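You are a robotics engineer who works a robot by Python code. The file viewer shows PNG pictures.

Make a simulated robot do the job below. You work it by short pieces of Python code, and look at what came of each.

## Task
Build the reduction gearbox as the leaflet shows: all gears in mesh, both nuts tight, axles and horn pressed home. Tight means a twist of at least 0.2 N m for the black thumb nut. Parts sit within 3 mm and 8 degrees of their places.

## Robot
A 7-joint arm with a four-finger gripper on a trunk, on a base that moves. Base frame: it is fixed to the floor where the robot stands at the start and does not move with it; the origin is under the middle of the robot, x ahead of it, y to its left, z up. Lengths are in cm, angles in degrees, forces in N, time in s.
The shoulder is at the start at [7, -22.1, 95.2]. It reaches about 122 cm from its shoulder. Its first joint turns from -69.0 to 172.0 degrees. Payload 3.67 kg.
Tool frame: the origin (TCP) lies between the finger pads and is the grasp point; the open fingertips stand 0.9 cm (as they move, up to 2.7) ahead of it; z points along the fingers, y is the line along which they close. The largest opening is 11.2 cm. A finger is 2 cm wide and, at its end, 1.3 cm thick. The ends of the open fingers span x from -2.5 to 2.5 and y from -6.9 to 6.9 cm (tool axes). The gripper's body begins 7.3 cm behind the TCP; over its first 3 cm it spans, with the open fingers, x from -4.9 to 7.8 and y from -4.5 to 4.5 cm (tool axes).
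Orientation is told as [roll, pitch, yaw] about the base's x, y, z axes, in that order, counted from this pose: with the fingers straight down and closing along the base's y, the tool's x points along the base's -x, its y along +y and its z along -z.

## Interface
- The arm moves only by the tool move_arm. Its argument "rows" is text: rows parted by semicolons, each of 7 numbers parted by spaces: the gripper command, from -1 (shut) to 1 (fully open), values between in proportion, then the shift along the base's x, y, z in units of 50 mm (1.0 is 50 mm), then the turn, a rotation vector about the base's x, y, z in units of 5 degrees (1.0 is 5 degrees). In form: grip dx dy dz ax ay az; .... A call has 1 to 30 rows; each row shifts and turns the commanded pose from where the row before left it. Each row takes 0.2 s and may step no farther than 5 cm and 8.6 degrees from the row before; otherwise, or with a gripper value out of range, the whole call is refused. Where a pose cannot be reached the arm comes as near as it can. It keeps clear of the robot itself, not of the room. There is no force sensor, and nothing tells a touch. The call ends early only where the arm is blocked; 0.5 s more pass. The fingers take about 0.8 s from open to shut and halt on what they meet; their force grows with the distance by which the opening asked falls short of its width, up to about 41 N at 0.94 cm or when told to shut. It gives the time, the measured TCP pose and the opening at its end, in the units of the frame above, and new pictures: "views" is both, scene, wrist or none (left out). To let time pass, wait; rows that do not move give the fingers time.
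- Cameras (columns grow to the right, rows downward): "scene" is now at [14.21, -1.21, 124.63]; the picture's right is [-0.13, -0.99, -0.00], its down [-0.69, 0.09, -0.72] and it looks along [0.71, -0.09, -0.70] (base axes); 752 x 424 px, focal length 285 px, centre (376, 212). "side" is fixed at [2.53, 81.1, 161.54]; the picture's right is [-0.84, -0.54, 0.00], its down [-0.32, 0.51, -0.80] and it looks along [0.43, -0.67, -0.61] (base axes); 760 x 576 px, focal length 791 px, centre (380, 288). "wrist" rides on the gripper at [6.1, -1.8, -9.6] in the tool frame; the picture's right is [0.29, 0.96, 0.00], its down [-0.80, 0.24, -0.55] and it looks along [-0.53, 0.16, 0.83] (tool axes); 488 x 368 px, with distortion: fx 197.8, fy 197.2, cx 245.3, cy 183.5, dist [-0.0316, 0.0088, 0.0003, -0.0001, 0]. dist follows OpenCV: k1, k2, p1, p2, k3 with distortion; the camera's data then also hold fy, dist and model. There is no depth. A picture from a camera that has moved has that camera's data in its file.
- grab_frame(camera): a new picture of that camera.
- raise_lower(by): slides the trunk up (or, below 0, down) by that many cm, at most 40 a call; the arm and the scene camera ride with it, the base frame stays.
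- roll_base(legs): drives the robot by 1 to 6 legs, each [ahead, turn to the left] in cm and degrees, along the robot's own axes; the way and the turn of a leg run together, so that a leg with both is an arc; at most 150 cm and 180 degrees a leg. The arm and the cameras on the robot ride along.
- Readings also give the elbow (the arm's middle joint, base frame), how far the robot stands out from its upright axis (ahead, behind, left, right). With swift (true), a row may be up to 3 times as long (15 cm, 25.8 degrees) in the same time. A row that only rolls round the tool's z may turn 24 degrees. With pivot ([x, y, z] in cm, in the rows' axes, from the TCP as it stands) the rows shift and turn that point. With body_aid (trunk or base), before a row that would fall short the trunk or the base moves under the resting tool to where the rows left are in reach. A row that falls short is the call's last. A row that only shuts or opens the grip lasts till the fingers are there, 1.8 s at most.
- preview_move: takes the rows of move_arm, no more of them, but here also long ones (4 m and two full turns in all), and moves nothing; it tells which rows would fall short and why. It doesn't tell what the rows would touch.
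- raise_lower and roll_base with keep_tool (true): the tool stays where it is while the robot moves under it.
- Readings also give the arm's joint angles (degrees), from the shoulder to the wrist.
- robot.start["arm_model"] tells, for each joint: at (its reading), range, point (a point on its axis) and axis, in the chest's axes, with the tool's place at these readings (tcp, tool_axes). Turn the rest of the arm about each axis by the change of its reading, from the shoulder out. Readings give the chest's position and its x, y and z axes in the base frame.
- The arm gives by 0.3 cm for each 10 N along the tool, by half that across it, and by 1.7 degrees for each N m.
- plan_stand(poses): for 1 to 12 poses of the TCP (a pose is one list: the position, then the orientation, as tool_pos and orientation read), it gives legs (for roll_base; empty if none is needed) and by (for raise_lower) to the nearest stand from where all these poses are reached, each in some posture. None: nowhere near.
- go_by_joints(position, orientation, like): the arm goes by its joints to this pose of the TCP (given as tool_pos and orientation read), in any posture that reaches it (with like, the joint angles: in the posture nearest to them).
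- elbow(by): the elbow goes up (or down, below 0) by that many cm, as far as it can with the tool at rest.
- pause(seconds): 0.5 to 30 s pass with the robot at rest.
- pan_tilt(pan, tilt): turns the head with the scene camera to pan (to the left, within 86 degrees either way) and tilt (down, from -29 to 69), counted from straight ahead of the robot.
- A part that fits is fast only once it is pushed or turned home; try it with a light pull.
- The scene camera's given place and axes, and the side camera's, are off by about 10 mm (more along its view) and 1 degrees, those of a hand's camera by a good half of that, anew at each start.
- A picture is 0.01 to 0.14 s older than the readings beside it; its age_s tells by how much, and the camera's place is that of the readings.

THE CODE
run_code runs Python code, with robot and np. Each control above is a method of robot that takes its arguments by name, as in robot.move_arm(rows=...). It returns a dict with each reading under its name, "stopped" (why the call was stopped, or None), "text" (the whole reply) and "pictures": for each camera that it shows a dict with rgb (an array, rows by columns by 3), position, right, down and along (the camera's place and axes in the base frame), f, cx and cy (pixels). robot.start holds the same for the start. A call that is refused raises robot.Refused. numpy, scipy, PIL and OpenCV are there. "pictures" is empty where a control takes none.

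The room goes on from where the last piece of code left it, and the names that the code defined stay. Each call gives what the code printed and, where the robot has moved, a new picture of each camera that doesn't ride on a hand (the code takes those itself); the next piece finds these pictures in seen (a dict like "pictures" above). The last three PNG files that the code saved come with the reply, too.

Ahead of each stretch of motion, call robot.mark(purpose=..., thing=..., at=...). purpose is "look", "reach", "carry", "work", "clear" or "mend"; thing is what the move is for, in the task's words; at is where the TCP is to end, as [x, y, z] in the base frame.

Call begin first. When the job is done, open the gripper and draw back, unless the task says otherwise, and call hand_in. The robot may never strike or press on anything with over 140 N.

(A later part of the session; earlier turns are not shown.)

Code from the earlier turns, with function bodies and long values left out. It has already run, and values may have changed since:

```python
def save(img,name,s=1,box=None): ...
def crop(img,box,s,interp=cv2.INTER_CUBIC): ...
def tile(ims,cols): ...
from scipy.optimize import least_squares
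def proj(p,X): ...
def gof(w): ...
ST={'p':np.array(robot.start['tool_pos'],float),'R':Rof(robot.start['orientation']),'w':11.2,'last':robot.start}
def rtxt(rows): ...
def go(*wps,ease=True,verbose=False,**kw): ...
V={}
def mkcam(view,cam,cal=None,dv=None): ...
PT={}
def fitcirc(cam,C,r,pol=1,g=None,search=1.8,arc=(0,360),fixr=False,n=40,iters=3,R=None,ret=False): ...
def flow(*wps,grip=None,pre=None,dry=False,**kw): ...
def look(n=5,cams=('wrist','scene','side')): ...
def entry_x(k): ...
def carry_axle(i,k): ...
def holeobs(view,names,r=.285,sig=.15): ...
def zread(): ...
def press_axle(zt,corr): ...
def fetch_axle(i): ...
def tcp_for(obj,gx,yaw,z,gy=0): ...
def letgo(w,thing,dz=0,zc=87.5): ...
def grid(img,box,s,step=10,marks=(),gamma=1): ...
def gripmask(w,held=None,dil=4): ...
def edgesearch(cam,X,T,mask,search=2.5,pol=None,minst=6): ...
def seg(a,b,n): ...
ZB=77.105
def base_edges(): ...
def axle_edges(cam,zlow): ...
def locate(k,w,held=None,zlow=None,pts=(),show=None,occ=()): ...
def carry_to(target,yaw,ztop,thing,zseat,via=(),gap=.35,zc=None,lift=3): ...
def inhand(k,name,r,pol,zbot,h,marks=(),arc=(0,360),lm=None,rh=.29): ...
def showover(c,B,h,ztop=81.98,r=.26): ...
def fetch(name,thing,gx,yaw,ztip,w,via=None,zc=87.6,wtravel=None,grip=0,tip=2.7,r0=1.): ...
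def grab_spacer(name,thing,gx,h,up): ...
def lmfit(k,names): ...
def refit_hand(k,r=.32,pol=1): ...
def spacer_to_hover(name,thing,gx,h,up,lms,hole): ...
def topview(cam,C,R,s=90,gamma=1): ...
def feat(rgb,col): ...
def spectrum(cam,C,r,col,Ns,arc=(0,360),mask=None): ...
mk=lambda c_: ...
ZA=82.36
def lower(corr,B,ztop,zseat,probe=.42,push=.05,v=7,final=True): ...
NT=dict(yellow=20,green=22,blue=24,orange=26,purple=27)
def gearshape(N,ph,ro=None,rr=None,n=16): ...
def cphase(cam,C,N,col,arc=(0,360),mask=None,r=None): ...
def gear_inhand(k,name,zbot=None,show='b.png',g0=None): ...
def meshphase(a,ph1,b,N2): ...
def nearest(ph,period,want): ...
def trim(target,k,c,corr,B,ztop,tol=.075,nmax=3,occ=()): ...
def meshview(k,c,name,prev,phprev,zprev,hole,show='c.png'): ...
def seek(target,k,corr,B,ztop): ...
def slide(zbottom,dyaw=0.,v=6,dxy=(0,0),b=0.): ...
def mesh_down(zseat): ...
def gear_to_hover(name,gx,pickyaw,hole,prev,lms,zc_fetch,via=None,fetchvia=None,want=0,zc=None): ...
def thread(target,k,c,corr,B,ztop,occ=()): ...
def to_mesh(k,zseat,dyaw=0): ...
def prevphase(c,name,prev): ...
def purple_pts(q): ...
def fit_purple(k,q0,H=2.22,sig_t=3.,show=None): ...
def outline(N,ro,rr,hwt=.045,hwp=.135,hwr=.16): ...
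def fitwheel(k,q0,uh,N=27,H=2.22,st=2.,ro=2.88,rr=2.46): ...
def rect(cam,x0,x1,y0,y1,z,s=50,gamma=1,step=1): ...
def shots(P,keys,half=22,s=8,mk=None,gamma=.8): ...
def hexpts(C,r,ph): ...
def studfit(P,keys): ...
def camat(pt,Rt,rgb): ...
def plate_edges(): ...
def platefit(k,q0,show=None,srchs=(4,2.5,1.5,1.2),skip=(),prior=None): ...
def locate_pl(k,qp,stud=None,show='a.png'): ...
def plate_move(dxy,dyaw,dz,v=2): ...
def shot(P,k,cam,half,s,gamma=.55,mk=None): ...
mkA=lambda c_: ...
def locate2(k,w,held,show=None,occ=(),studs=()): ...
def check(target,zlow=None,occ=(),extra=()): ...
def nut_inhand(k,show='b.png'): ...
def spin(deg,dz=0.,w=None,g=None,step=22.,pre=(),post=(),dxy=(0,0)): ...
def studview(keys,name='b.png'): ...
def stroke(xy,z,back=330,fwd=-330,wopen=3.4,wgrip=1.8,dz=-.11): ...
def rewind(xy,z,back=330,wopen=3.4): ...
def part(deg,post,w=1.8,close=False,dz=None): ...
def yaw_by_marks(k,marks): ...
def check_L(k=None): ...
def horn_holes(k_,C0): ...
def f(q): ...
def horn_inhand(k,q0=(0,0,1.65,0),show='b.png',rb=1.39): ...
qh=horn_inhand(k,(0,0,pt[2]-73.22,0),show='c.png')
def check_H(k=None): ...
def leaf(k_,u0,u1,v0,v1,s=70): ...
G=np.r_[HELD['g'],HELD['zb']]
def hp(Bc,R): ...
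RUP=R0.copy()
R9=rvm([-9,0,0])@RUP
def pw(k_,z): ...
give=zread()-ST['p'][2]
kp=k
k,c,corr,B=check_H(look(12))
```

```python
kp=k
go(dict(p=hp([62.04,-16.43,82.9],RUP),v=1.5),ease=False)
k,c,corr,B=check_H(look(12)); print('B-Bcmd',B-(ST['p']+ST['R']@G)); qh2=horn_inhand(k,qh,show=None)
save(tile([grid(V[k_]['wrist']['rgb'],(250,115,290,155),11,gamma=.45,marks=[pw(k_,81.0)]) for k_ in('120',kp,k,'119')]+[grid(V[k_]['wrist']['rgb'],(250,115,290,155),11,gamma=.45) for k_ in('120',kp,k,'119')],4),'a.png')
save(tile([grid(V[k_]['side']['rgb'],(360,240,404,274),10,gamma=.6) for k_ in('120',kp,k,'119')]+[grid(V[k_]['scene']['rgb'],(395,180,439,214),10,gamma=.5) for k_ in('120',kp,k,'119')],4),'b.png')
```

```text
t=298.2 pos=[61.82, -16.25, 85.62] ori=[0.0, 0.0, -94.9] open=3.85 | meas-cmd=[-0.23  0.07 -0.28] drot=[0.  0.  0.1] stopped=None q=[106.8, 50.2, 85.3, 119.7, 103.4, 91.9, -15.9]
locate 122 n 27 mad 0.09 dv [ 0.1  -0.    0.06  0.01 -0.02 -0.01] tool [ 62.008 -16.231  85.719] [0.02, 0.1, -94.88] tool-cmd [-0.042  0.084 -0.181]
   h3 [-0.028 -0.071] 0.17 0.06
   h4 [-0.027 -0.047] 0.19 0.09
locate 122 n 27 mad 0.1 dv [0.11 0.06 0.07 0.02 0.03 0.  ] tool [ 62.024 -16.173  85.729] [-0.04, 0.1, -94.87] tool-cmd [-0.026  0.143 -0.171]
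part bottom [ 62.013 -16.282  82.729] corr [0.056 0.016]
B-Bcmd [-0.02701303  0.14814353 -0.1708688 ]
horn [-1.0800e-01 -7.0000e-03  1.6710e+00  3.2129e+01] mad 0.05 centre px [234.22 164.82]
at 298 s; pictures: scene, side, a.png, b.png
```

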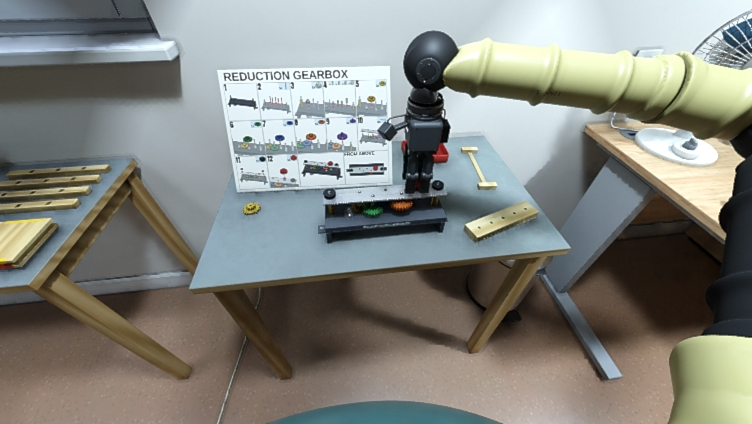

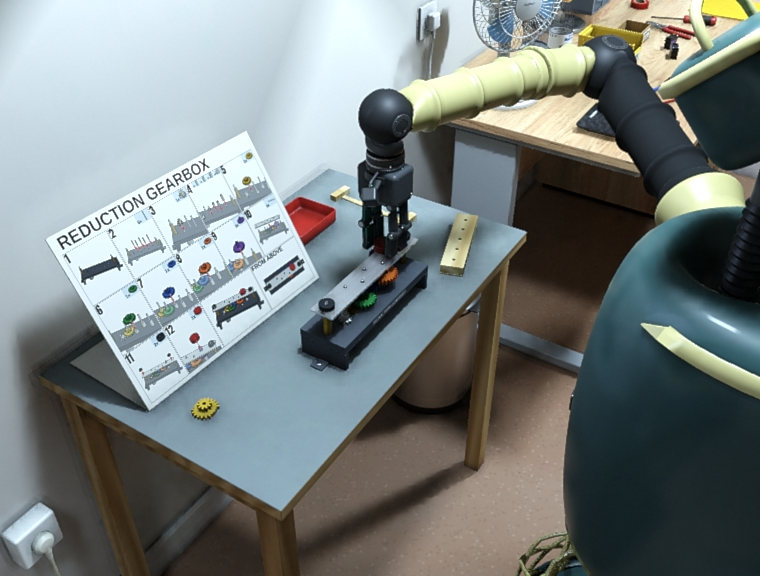

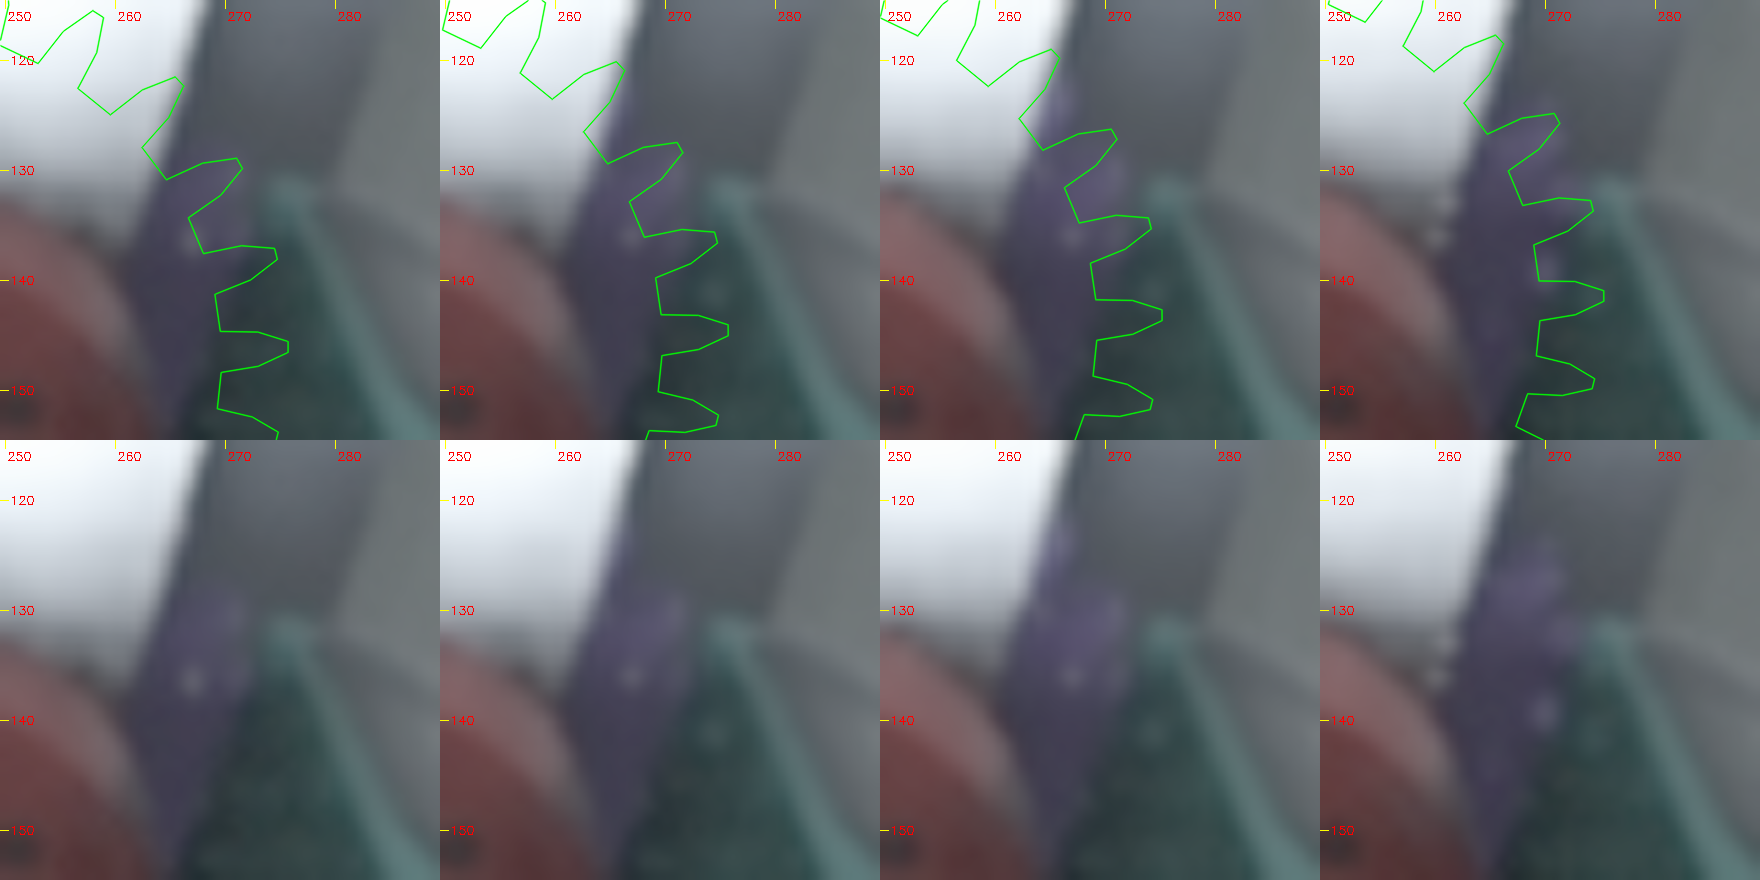

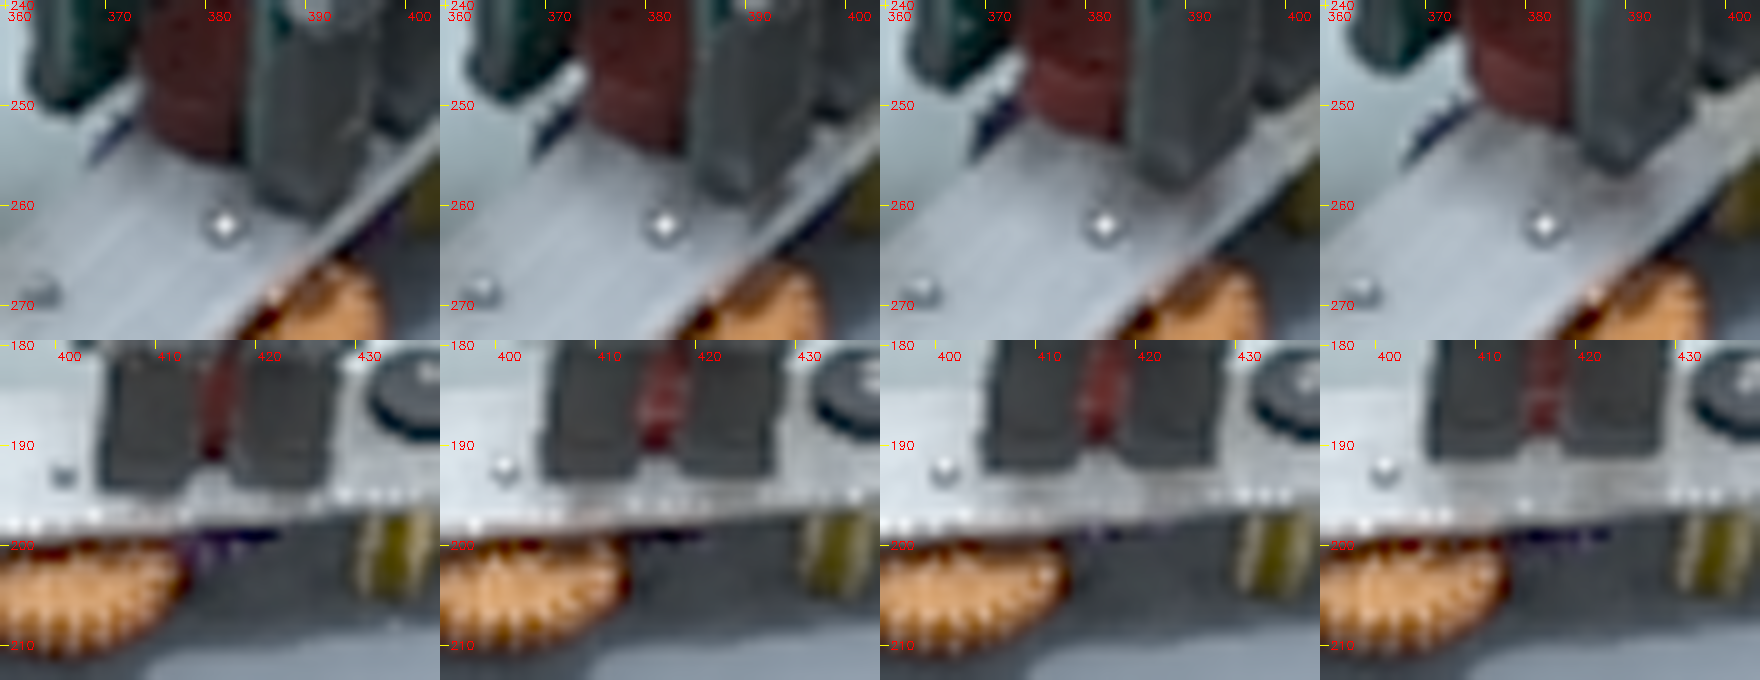

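```python
kp=k
go(dict(p=hp([62.04,-16.43,83.27],RUP),v=1.5),ease=False)
k,c,corr,B=check_H(look(12)); print('B-Bcmd',B-(ST['p']+ST['R']@G)); qh2=horn_inhand(k,qh,show=None)
save(tile([grid(V[k_]['wrist']['rgb'],(250,115,290,155),11,gamma=.45,marks=[pw(k_,81.0)]) for k_ in('120',kp,k,'119')]+[grid(V[k_]['wrist']['rgb'],(250,115,290,155),11,gamma=.45) for k_ in('120',kp,k,'119')],4),'a.png')
save(tile([grid(V[k_]['side']['rgb'],(360,240,404,274),10,gamma=.6) for k_ in('120',kp,k,'119')]+[grid(V[k_]['scene']['rgb'],(395,180,439,214),10,gamma=.5) for k_ in('120',kp,k,'119')],4),'b.png')
```

```text
t=299.2 pos=[61.99, -16.27, 86.26] ori=[0.0, -0.1, -94.9] open=3.85 | meas-cmd=[-0.06  0.05 -0.01] drot=[-0.1   0.01  0.1 ] stopped=None q=[106.9, 50.1, 86.1, 119.4, 103.8, 92.7, -15.8]
locate 123 n 29 mad 0.12 dv [-0.01  0.    0.07  0.01  0.01  0.  ] tool [ 62.016 -16.311  86.282] [-0.02, -0.03, -94.91] tool-cmd [-0.034  0.004  0.012]
   h3 [-0.019 -0.163] 0.18 0.13
   h4 [-0.02  -0.146] 0.19 0.05
locate 123 n 27 mad 0.09 dv [0.   0.15 0.07 0.02 0.04 0.02] tool [ 62.029 -16.159  86.283] [-0.05, -0.02, -94.89] tool-cmd [-0.021  0.156  0.013]
part bottom [ 62.017 -16.275  83.283] corr [0.052 0.009]
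B-Bcmd [-0.02323229  0.15529454  0.01320472]
horn [-1.0300e-01 -7.0000e-03  1.6610e+00  3.2129e+01] mad 0.04 centre px [234.23 164.82]
at 299 s; pictures: scene, side, a.png, b.png
```

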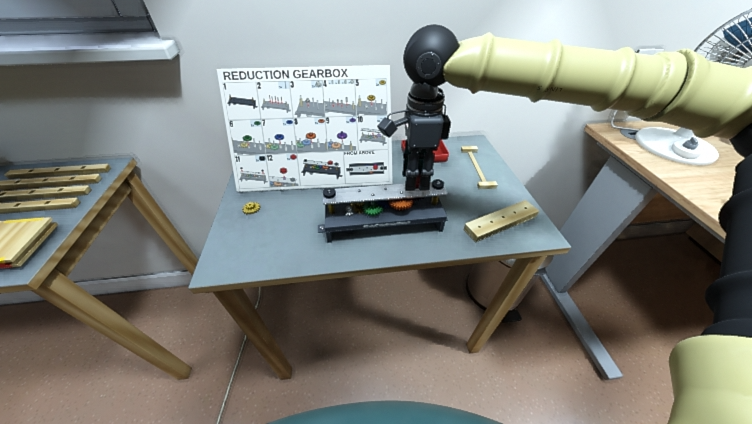

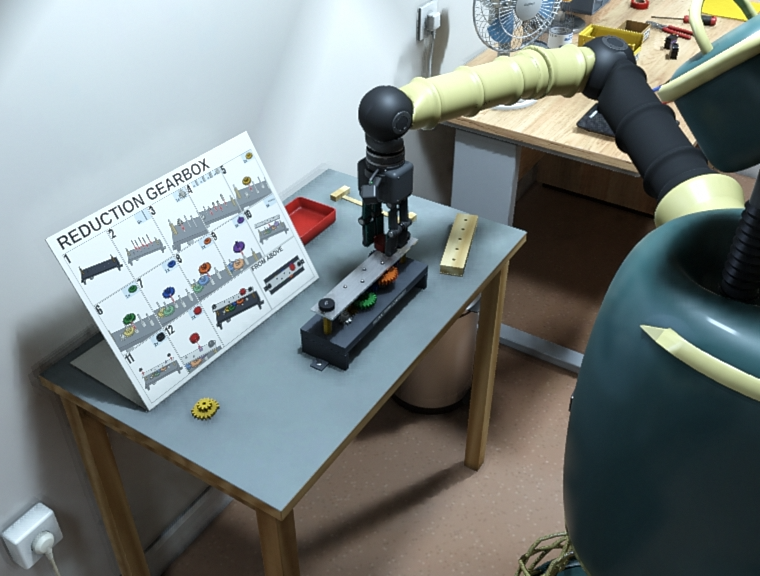

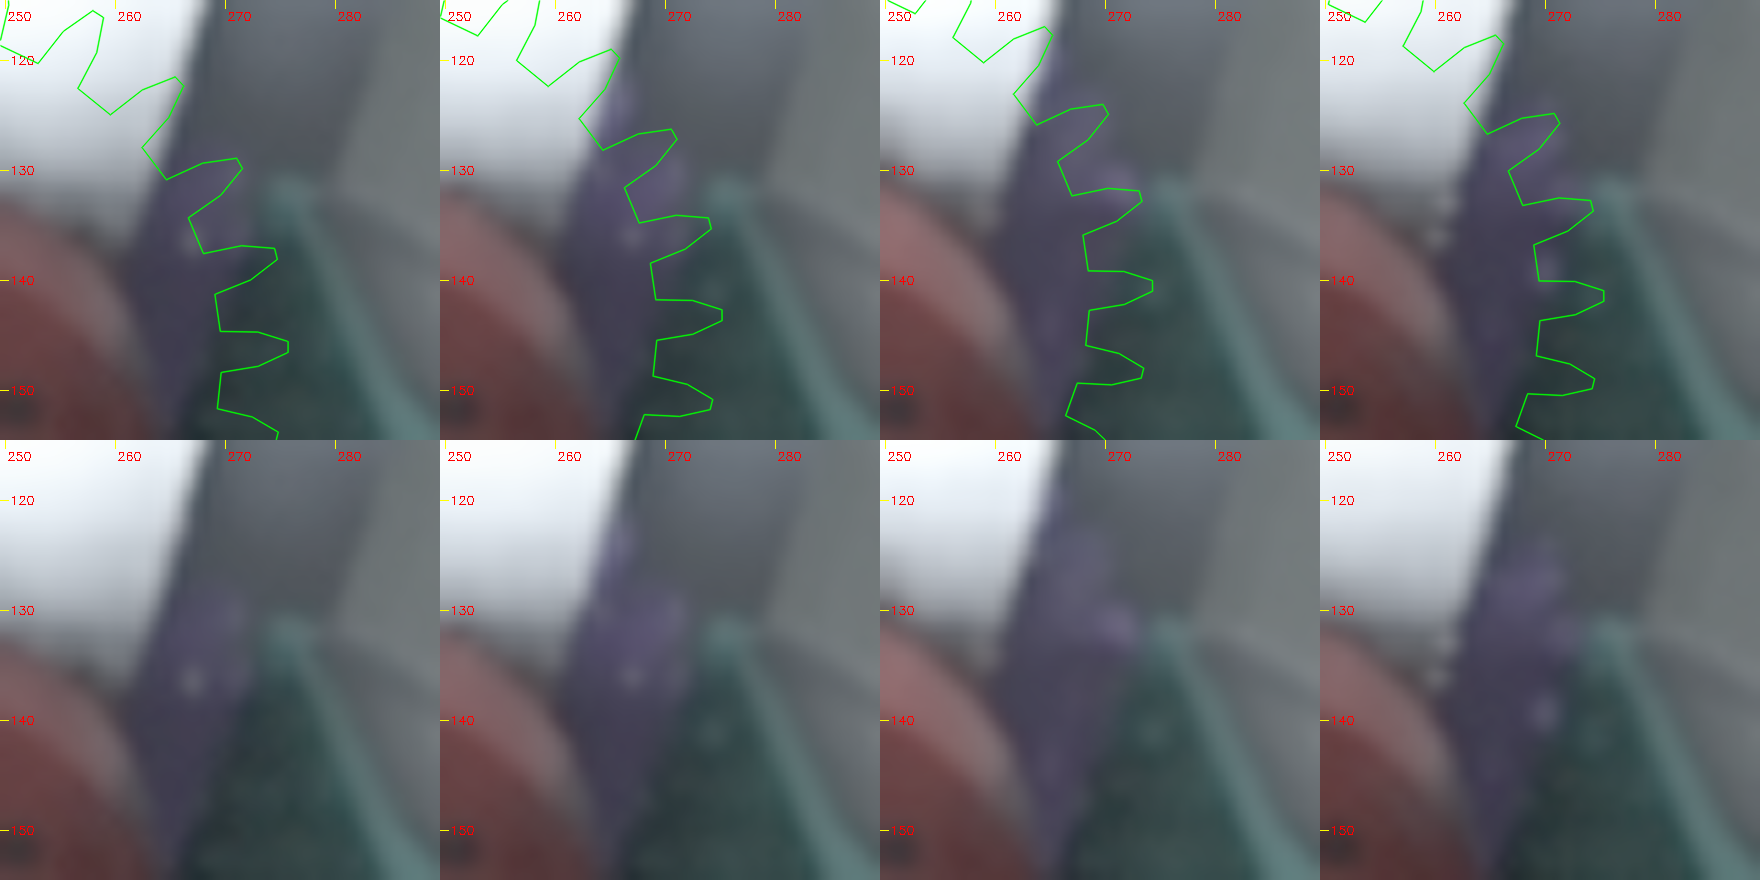

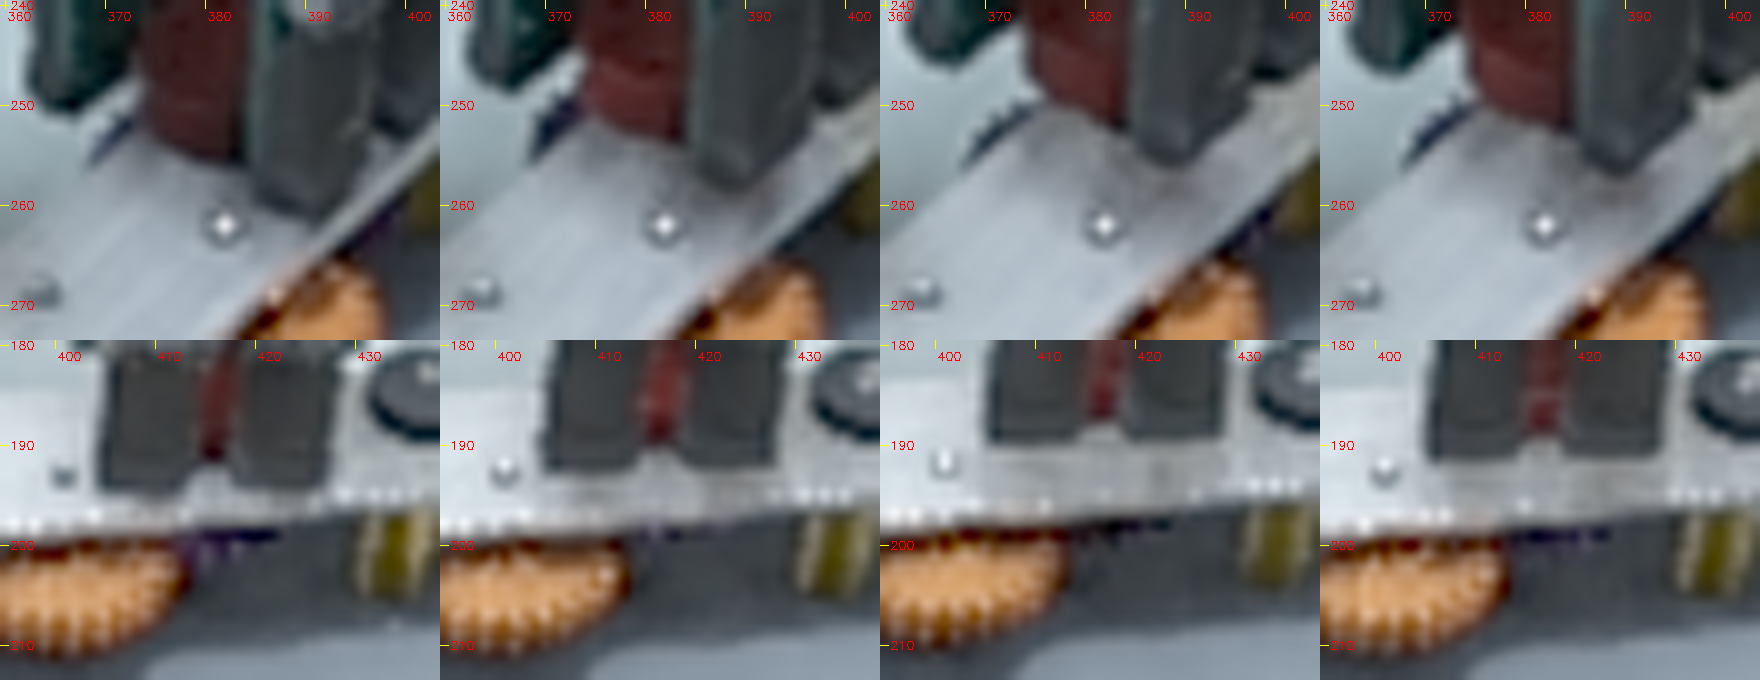

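```python
robot.mark(purpose='mend',thing='horn',at=[62.05,-16.14,85.3])
go(dict(p=hp([62.06,-16.40,83.2],RUP),v=1),dict(p=hp([62.06,-16.40,82.95],RUP),v=1.5),ease=False)
k,c,corr,B=check_H(); print('B-Bcmd',B-(ST['p']+ST['R']@G))
```

```text
t=299.8 pos=[62.01, -16.26, 86.24] ori=[0.1, 0.0, -94.9] open=3.85 | meas-cmd=[-0.06  0.03  0.29] drot=[-0.01 -0.1   0.1 ] stopped=None q=[106.8, 50.1, 86.1, 119.4, 103.7, 92.6, -15.9]
locate 124 n 27 mad 0.08 dv [ 0.02 -0.    0.07  0.01 -0.01  0.  ] tool [ 62.015 -16.243  86.243] [0.13, 0.04, -94.87] tool-cmd [-0.055  0.042  0.293]
   h3 [-0.028 -0.095] 0.17 0.08
   h4 [-0.023 -0.075] 0.19 0.08
locate 124 n 26 mad 0.05 dv [0.03 0.08 0.07 0.02 0.05 0.01] tool [ 62.027 -16.161  86.242] [0.08, 0.04, -94.86] tool-cmd [-0.043  0.124  0.292]
part bottom [ 62.021 -16.274  83.242] corr [0.048 0.008]
B-Bcmd [-0.03857791  0.12644271  0.2921562 ]
at 300 s; pictures: scene, side
```

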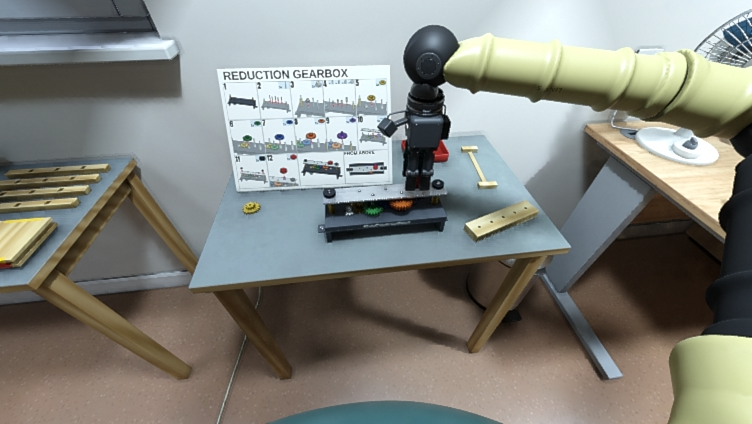

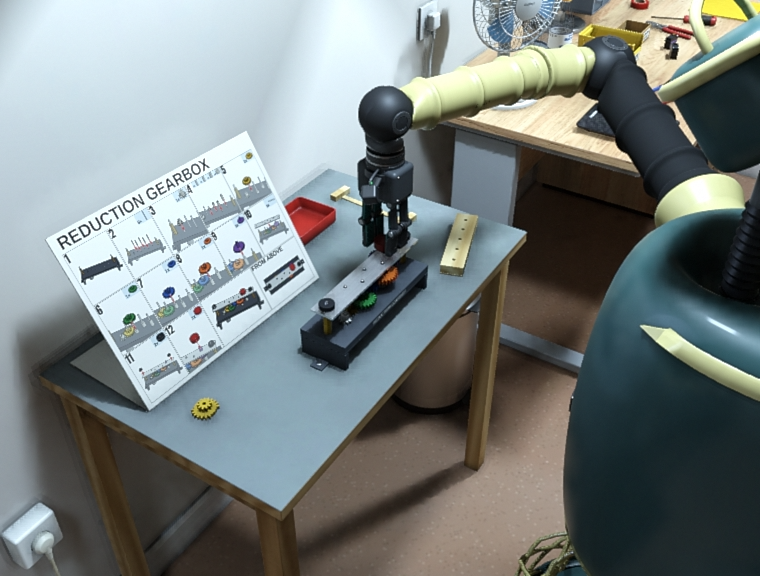

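```python
go(dict(p=hp([62.04,-16.42,83.45],RUP),v=3),dict(p=hp([62.05,-16.36,83.5],R9),R=R9,v=2,wv=14),dict(p=hp([62.05,-16.38,83.0],R9),v=1.5),ease=False)
k,c,corr,B=check_H(); print('B-Bcmd',B-(ST['p']+ST['R']@G))
```

```text
t=301.5 pos=[62.01, -15.68, 85.8] ori=[0.9, -8.8, -95.0] open=3.85 | meas-cmd=[-0.05  0.12 -0.15] drot=[ 0.16 -0.12  0.08] stopped=None q=[108.9, 45.7, 83.0, 118.9, 101.8, 98.0, -13.0]
locate 125 n 26 mad 0.1 dv [-0.    0.    0.08  0.01  0.    0.01] tool [ 62.019 -15.684  85.914] [0.9, -8.86, -94.97] tool-cmd [-0.041  0.114 -0.031]
   h3 [-0.028 -0.042] 0.19 0.08
   h4 [ 0.009 -0.039] 0.29 0.36
locate 125 n 25 mad 0.1 dv [0.   0.04 0.08 0.01 0.04 0.01] tool [ 62.028 -15.646  85.913] [0.86, -8.86, -94.97] tool-cmd [-0.032  0.151 -0.032]
part bottom [ 62.023 -16.224  82.967] corr [ 0.046 -0.042]
B-Bcmd [-0.02715209  0.15644257 -0.03292497]
at 302 s; pictures: scene, side
```

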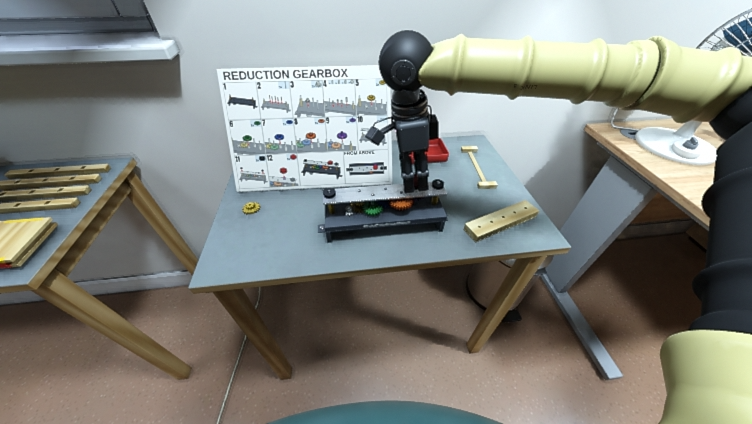

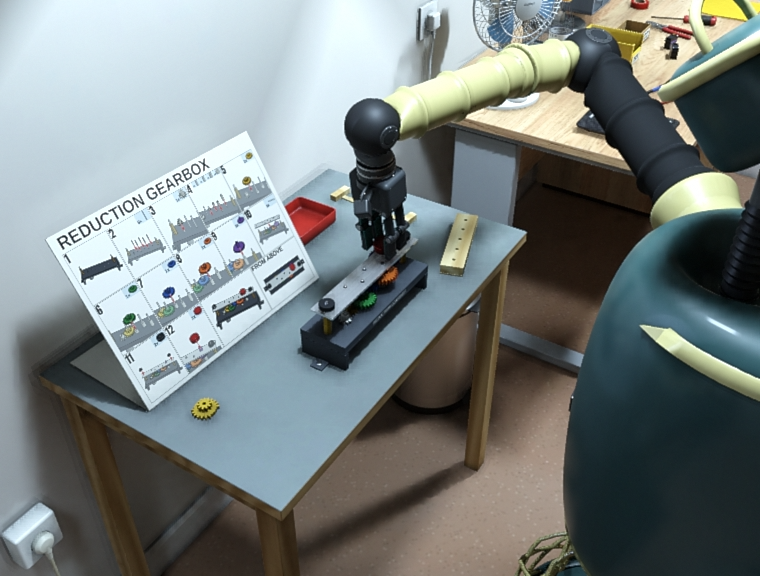

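```python
robot.mark(purpose='work',thing='horn',at=[62.05,-16.14,85.28])
go(dict(p=hp([62.06,-16.41,82.92],RUP),R=RUP,v=2,wv=11),dict(p=hp([62.06,-16.42,82.35],RUP),v=2),ease=False)
give=zread()-ST['p'][2]; print('give',give)
assert give<.15
go(dict(p=hp([62.07,-16.42,80.7],RUP),v=2.5),ease=False)
k,c,corr,B=check_H(look(12)); kp=k; print('B-Bcmd',B-(ST['p']+ST['R']@G))
go(dict(p=hp([62.06,-16.42,82.68],RUP),v=3),ease=False)
k,c,corr,B=check_H(look(12)); print('B-Bcmd',B-(ST['p']+ST['R']@G))
save(tile([grid(V[k_]['wrist']['rgb'],(250,115,290,155),11,gamma=.45,marks=[pw(k_,81.0)]) for k_ in(kp,k)]+[grid(V[k_]['wrist']['rgb'],(250,115,290,155),11,gamma=.45) for k_ in(kp,k)],4),'a.png')
save(tile([grid(V[k_]['side']['rgb'],(360,240,404,274),10,gamma=.6) for k_ in(kp,k)]+[grid(V[k_]['scene']['rgb'],(395,180,439,214),10,gamma=.5) for k_ in(kp,k)],4),'b.png')
```

```text
t=303.2 pos=[62.01, -16.2, 85.17] ori=[0.3, -0.3, -94.9] open=3.85 | meas-cmd=[-0.06  0.11 -0.18] drot=[-0.32 -0.27  0.1 ] stopped=None q=[107.0, 50.1, 84.8, 119.8, 103.1, 91.6, -15.7]
give -0.1799999999999926
t=304.2 pos=[61.99, -16.19, 85.14] ori=[0.5, -0.2, -95.0] open=3.85 | meas-cmd=[-0.09  0.12  1.44] drot=[-0.24 -0.48  0.  ] stopped=None q=[106.1, 50.2, 85.6, 119.8, 102.5, 91.9, -15.6]
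locate 126 n 28 mad 0.1 dv [-0.04 -0.    0.07  0.01  0.02  0.02] tool [ 61.97 -16.19  85.26] [0.49, -0.16, -94.89] tool-cmd [-0.11   0.115  1.56 ]
   h3 [-0.02  -0.089] 0.17 0.04
   h4 [-0.031 -0.075] 0.19 0.13
locate 126 n 29 mad 0.1 dv [-0.03  0.08  0.07  0.02  0.08  0.03] tool [ 61.986 -16.11   85.262] [0.42, -0.15, -94.88] tool-cmd [-0.094  0.195  1.562]
part bottom [ 61.997 -16.235  82.262] corr [ 0.072 -0.031]
B-Bcmd [-0.07264257  0.18537628  1.56198705]
t=305.4 pos=[61.87, -16.15, 85.49] ori=[0.2, -0.1, -94.8] open=3.85 | meas-cmd=[-0.2   0.16 -0.19] drot=[-0.12 -0.19  0.2 ] stopped=None q=[106.7, 50.2, 85.5, 119.7, 103.2, 92.1, -15.8]
locate 127 n 28 mad 0.1 dv [ 0.03  0.    0.09  0.02 -0.01 -0.01] tool [ 62.009 -16.194  85.549] [0.23, -0.08, -94.79] tool-cmd [-0.061  0.112 -0.131]
   h3 [-0.037 -0.048] 0.17 0.08
   h4 [-0.037 -0.033] 0.19 0.09
locate 127 n 28 mad 0.09 dv [0.05 0.04 0.09 0.02 0.07 0.  ] tool [ 62.027 -16.156  85.547] [0.15, -0.08, -94.78] tool-cmd [-0.043  0.15  -0.133]
part bottom [ 62.025 -16.275  82.547] corr [0.044 0.01 ]
B-Bcmd [-0.03469941  0.14488292 -0.13303435]
at 305 s; pictures: scene, side, a.png, b.png
```

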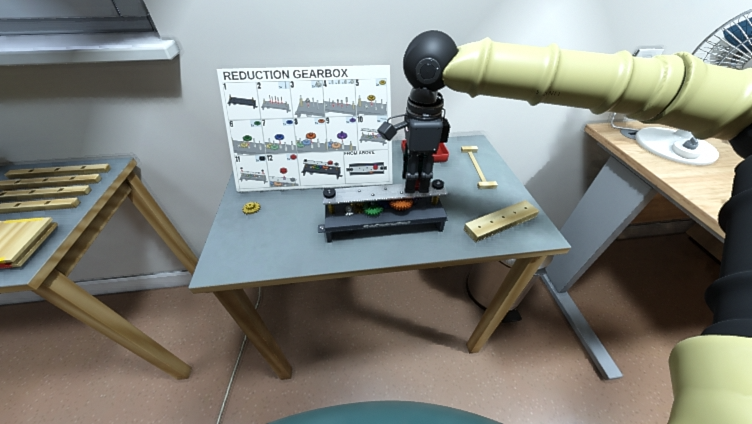

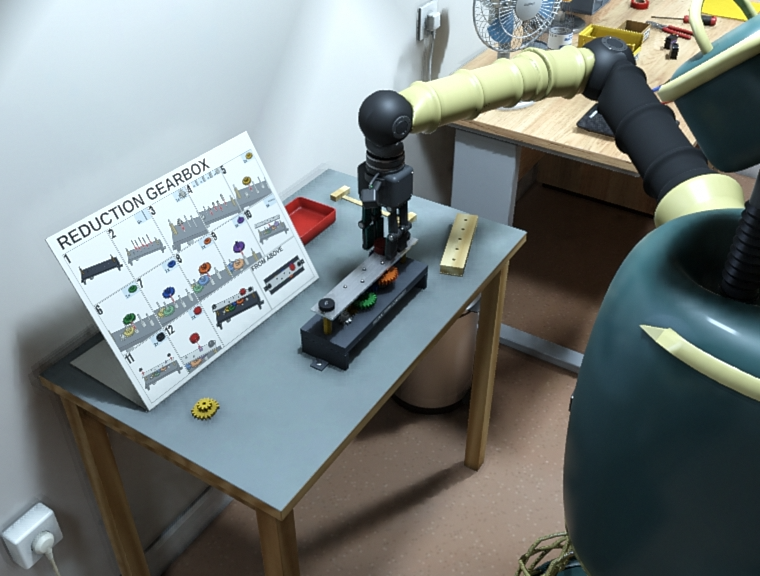

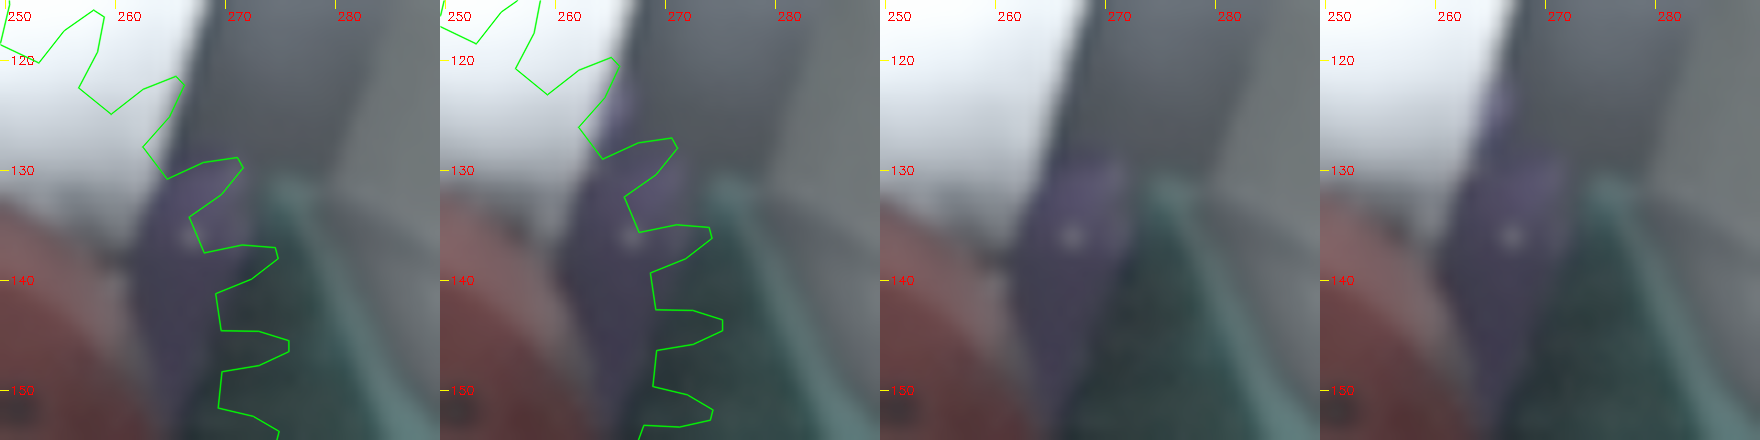

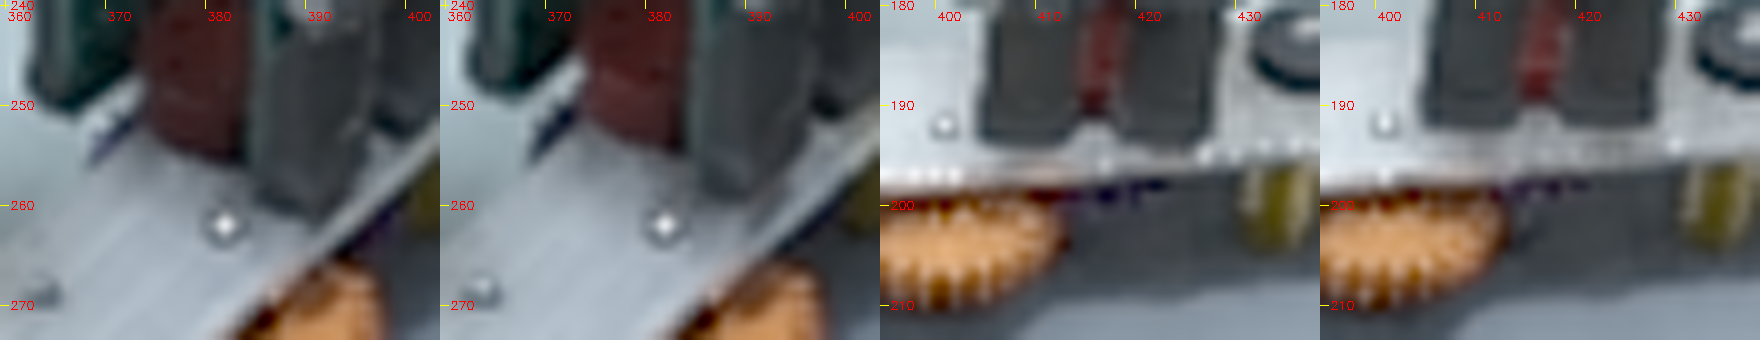

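```python
go(dict(p=hp([62.06,-16.42,82.22],RUP),v=2),ease=False)
print('seat',zread()-3.0)
p=ST['p'].copy(); end=np.array([54.,-14.,98.])
robot.mark(purpose='clear',thing='horn',at=list(end))
w=5.6; r=robot.move_arm(rows=rtxt([[gof(w),0,0,0,0,0,0],[gof(w),0,0,0,0,0,0]])); ST['w']=w
flow(dict(p=[p[0],p[1],90.],v=12,r=2.5),dict(p=end,w=9,v=16))
k=look(10); print(k)
save(crop(V[k]['wrist']['rgb'],(0,0,488,368),3),'a.png')
save(tile([crop(V[k]['side']['rgb'],(295,220,435,375),6),crop(V[k]['scene']['rgb'],(310,165,460,250),7)],2),'b.png')
```

```text
t=305.9 pos=[61.89, -16.18, 85.09] ori=[0.2, -0.1, -94.8] open=3.85 | meas-cmd=[-0.18  0.13 -0.13] drot=[-0.12 -0.19  0.2 ] stopped=None q=[106.5, 50.2, 85.3, 119.8, 103.0, 91.8, -15.8]
seat 82.09
t=308.6 pos=[53.84, -13.74, 97.9] ori=[0.1, -0.1, -94.8] open=8.97 | meas-cmd=[-0.16  0.26 -0.1 ] drot=[-0.11 -0.09  0.2 ] stopped=None q=[116.0, 49.1, 92.2, 123.8, 116.5, 98.3, -8.1]
128
at 309 s; pictures: scene, side, a.png
```

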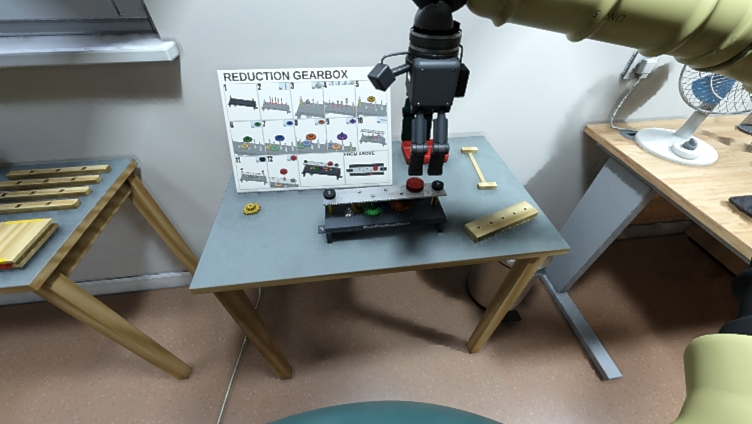

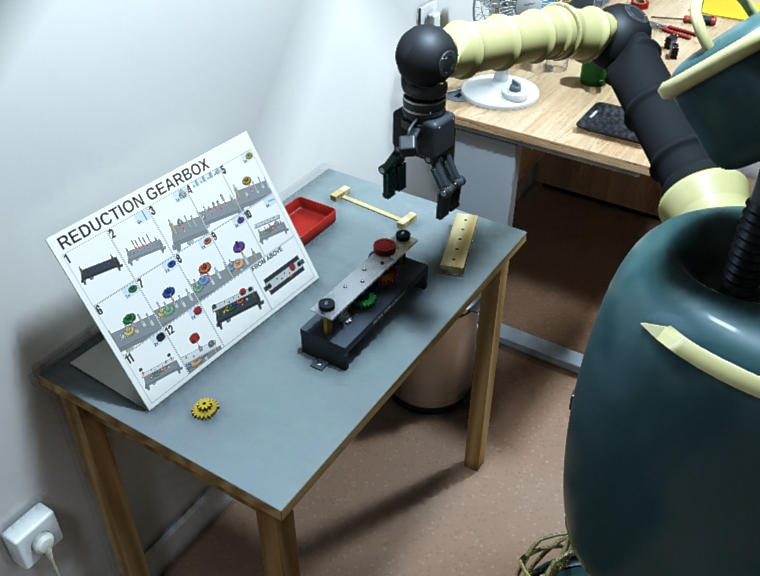

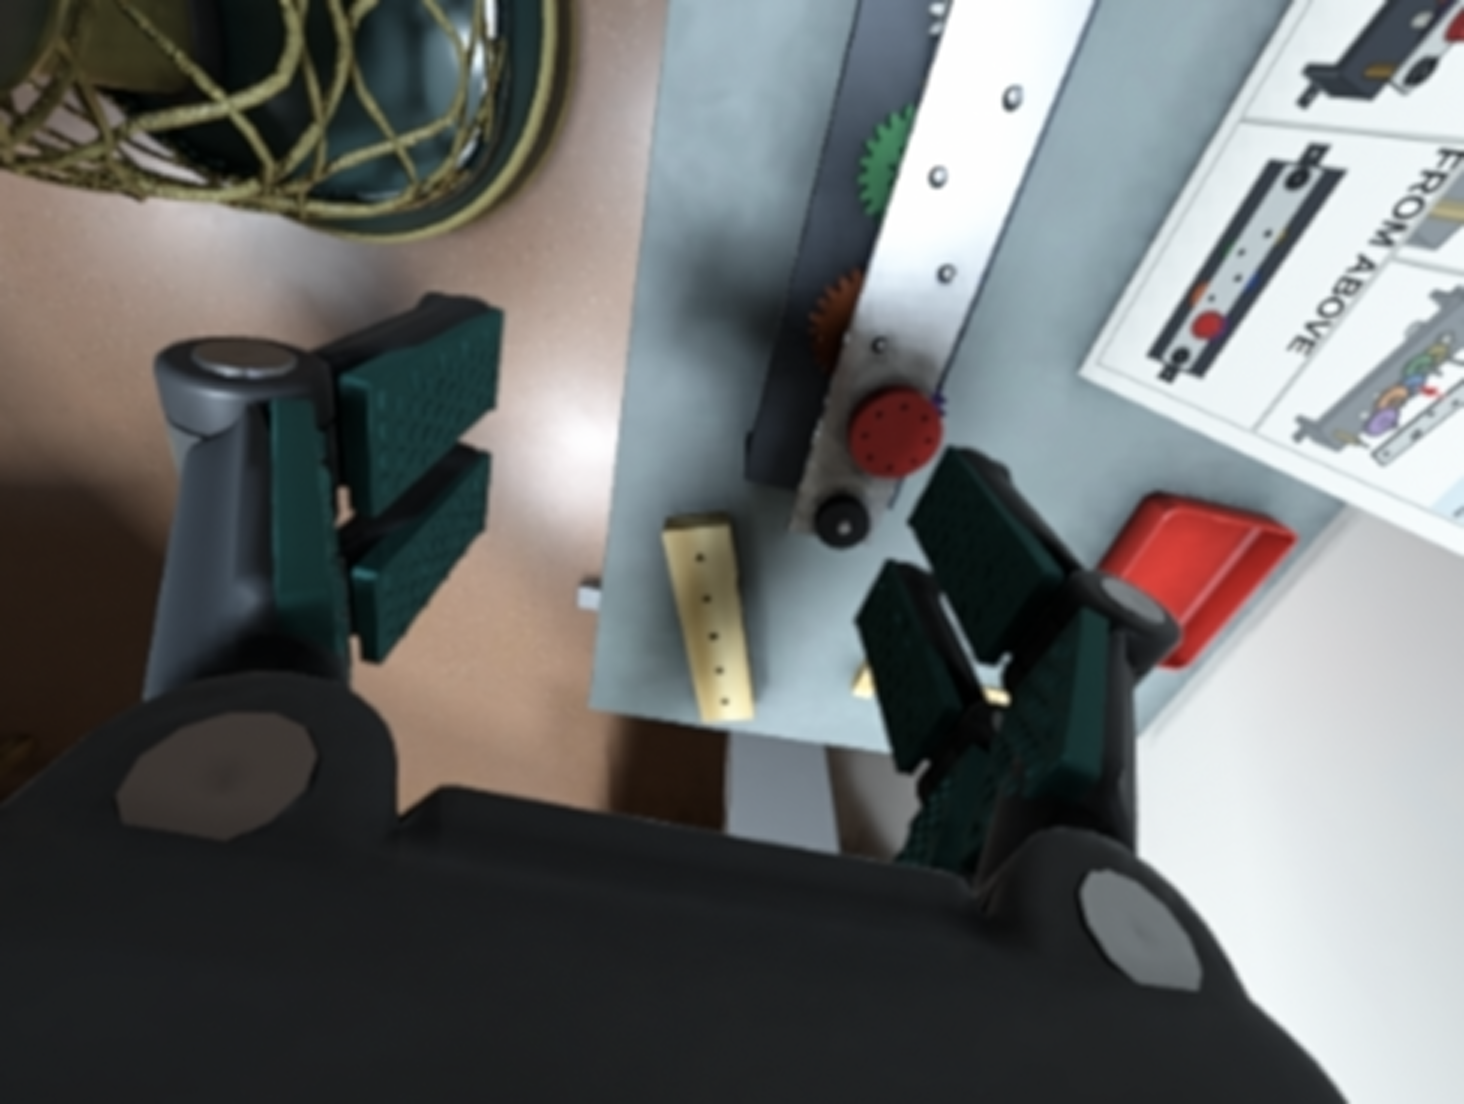

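```python
c=locate2(k,9,None); st=[]
for n in('h1','h2','h3','h4'):
    A=np.array([*PT[n][:2],ZA]); C_,r_,sd_,nn=fitcirc(c,A,.2,pol=-1,ret=True,search=2); print(n,np.round((C_-A)[:2],2),round(r_,2),round(sd_,2))
    if sd_<.4 and .12<r_<.27: st.append((A,proj(c,C_)[0]))
c=locate2(k,9,None,studs=st)
_,uv=horn_holes(k,np.array([62.05,-16.27,83.6])); print(len(uv))
O=[(k,c,uv)]
def fh(q): return np.r_[f([q[0],q[1],q[2],1.385,q[3]])/.2,(q[0]-62.05)/.04,(q[1]+16.27)/.04]
s=min((least_squares(fh,[62.05,-16.27,83.6,ph],loss='soft_l1') for ph in(0,15,30)),key=lambda s:s.cost); print('horn top',np.round(s.x,2),'(pressed home: 83.58)')
mk=[]
for n,N,z in(('h2',22,ZB+.8+.7),('h4',NT['orange'],ZB+2.4+.7)):
    N=NT['green'] if n=='h2' else N
    Cw=np.array([*PT[n][:2],z]); a,ph=cphase(c,Cw,N,'lum',(130,230)); mk.append(proj(c,Cw+gearshape(N,ph))); print(n,N,a,ph)
save(grid(c['rgb'],(255,20,335,190),9,marks=mk,gamma=.6),'a.png')
save(tile([crop(V[k]['side']['rgb'],(295,220,435,375),6),crop(V[k]['scene']['rgb'],(310,165,460,250),6)],2),'b.png')
save(tile([crop(V[k_]['side']['rgb'],(30,120,540,520),1.8) for k_ in('0',k)],2),'c.png')
```

```text
locate 128 n 51 mad 0.11 dv [ 0.18  0.03 -0.01  0.03 -0.07 -0.01] tool [ 54.071 -13.789  97.951] [0.11, -0.08, -94.8] tool-cmd [ 0.071  0.211 -0.049]
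h1 [ 0.05 -0.09] 0.14 0.17
h2 [ 0.08 -0.07] 0.15 0.07
h3 [ 0.05 -0.05] 0.12 0.06
h4 [0.04 0.01] 0.12 0.01
locate 128 n 51 mad 0.13 dv [ 0.11  0.07  0.01  0.02 -0.23  0.02] tool [ 53.999 -13.742  97.967] [0.28, -0.07, -94.77] tool-cmd [-0.001  0.258 -0.033]
8
horn top [ 62.18 -16.24  83.55   7.48] (pressed home: 83.58)
h2 22 8.3 0.3
h4 26 6.4 11.1
at 309 s; pictures: a.png, b.png, c.png
```

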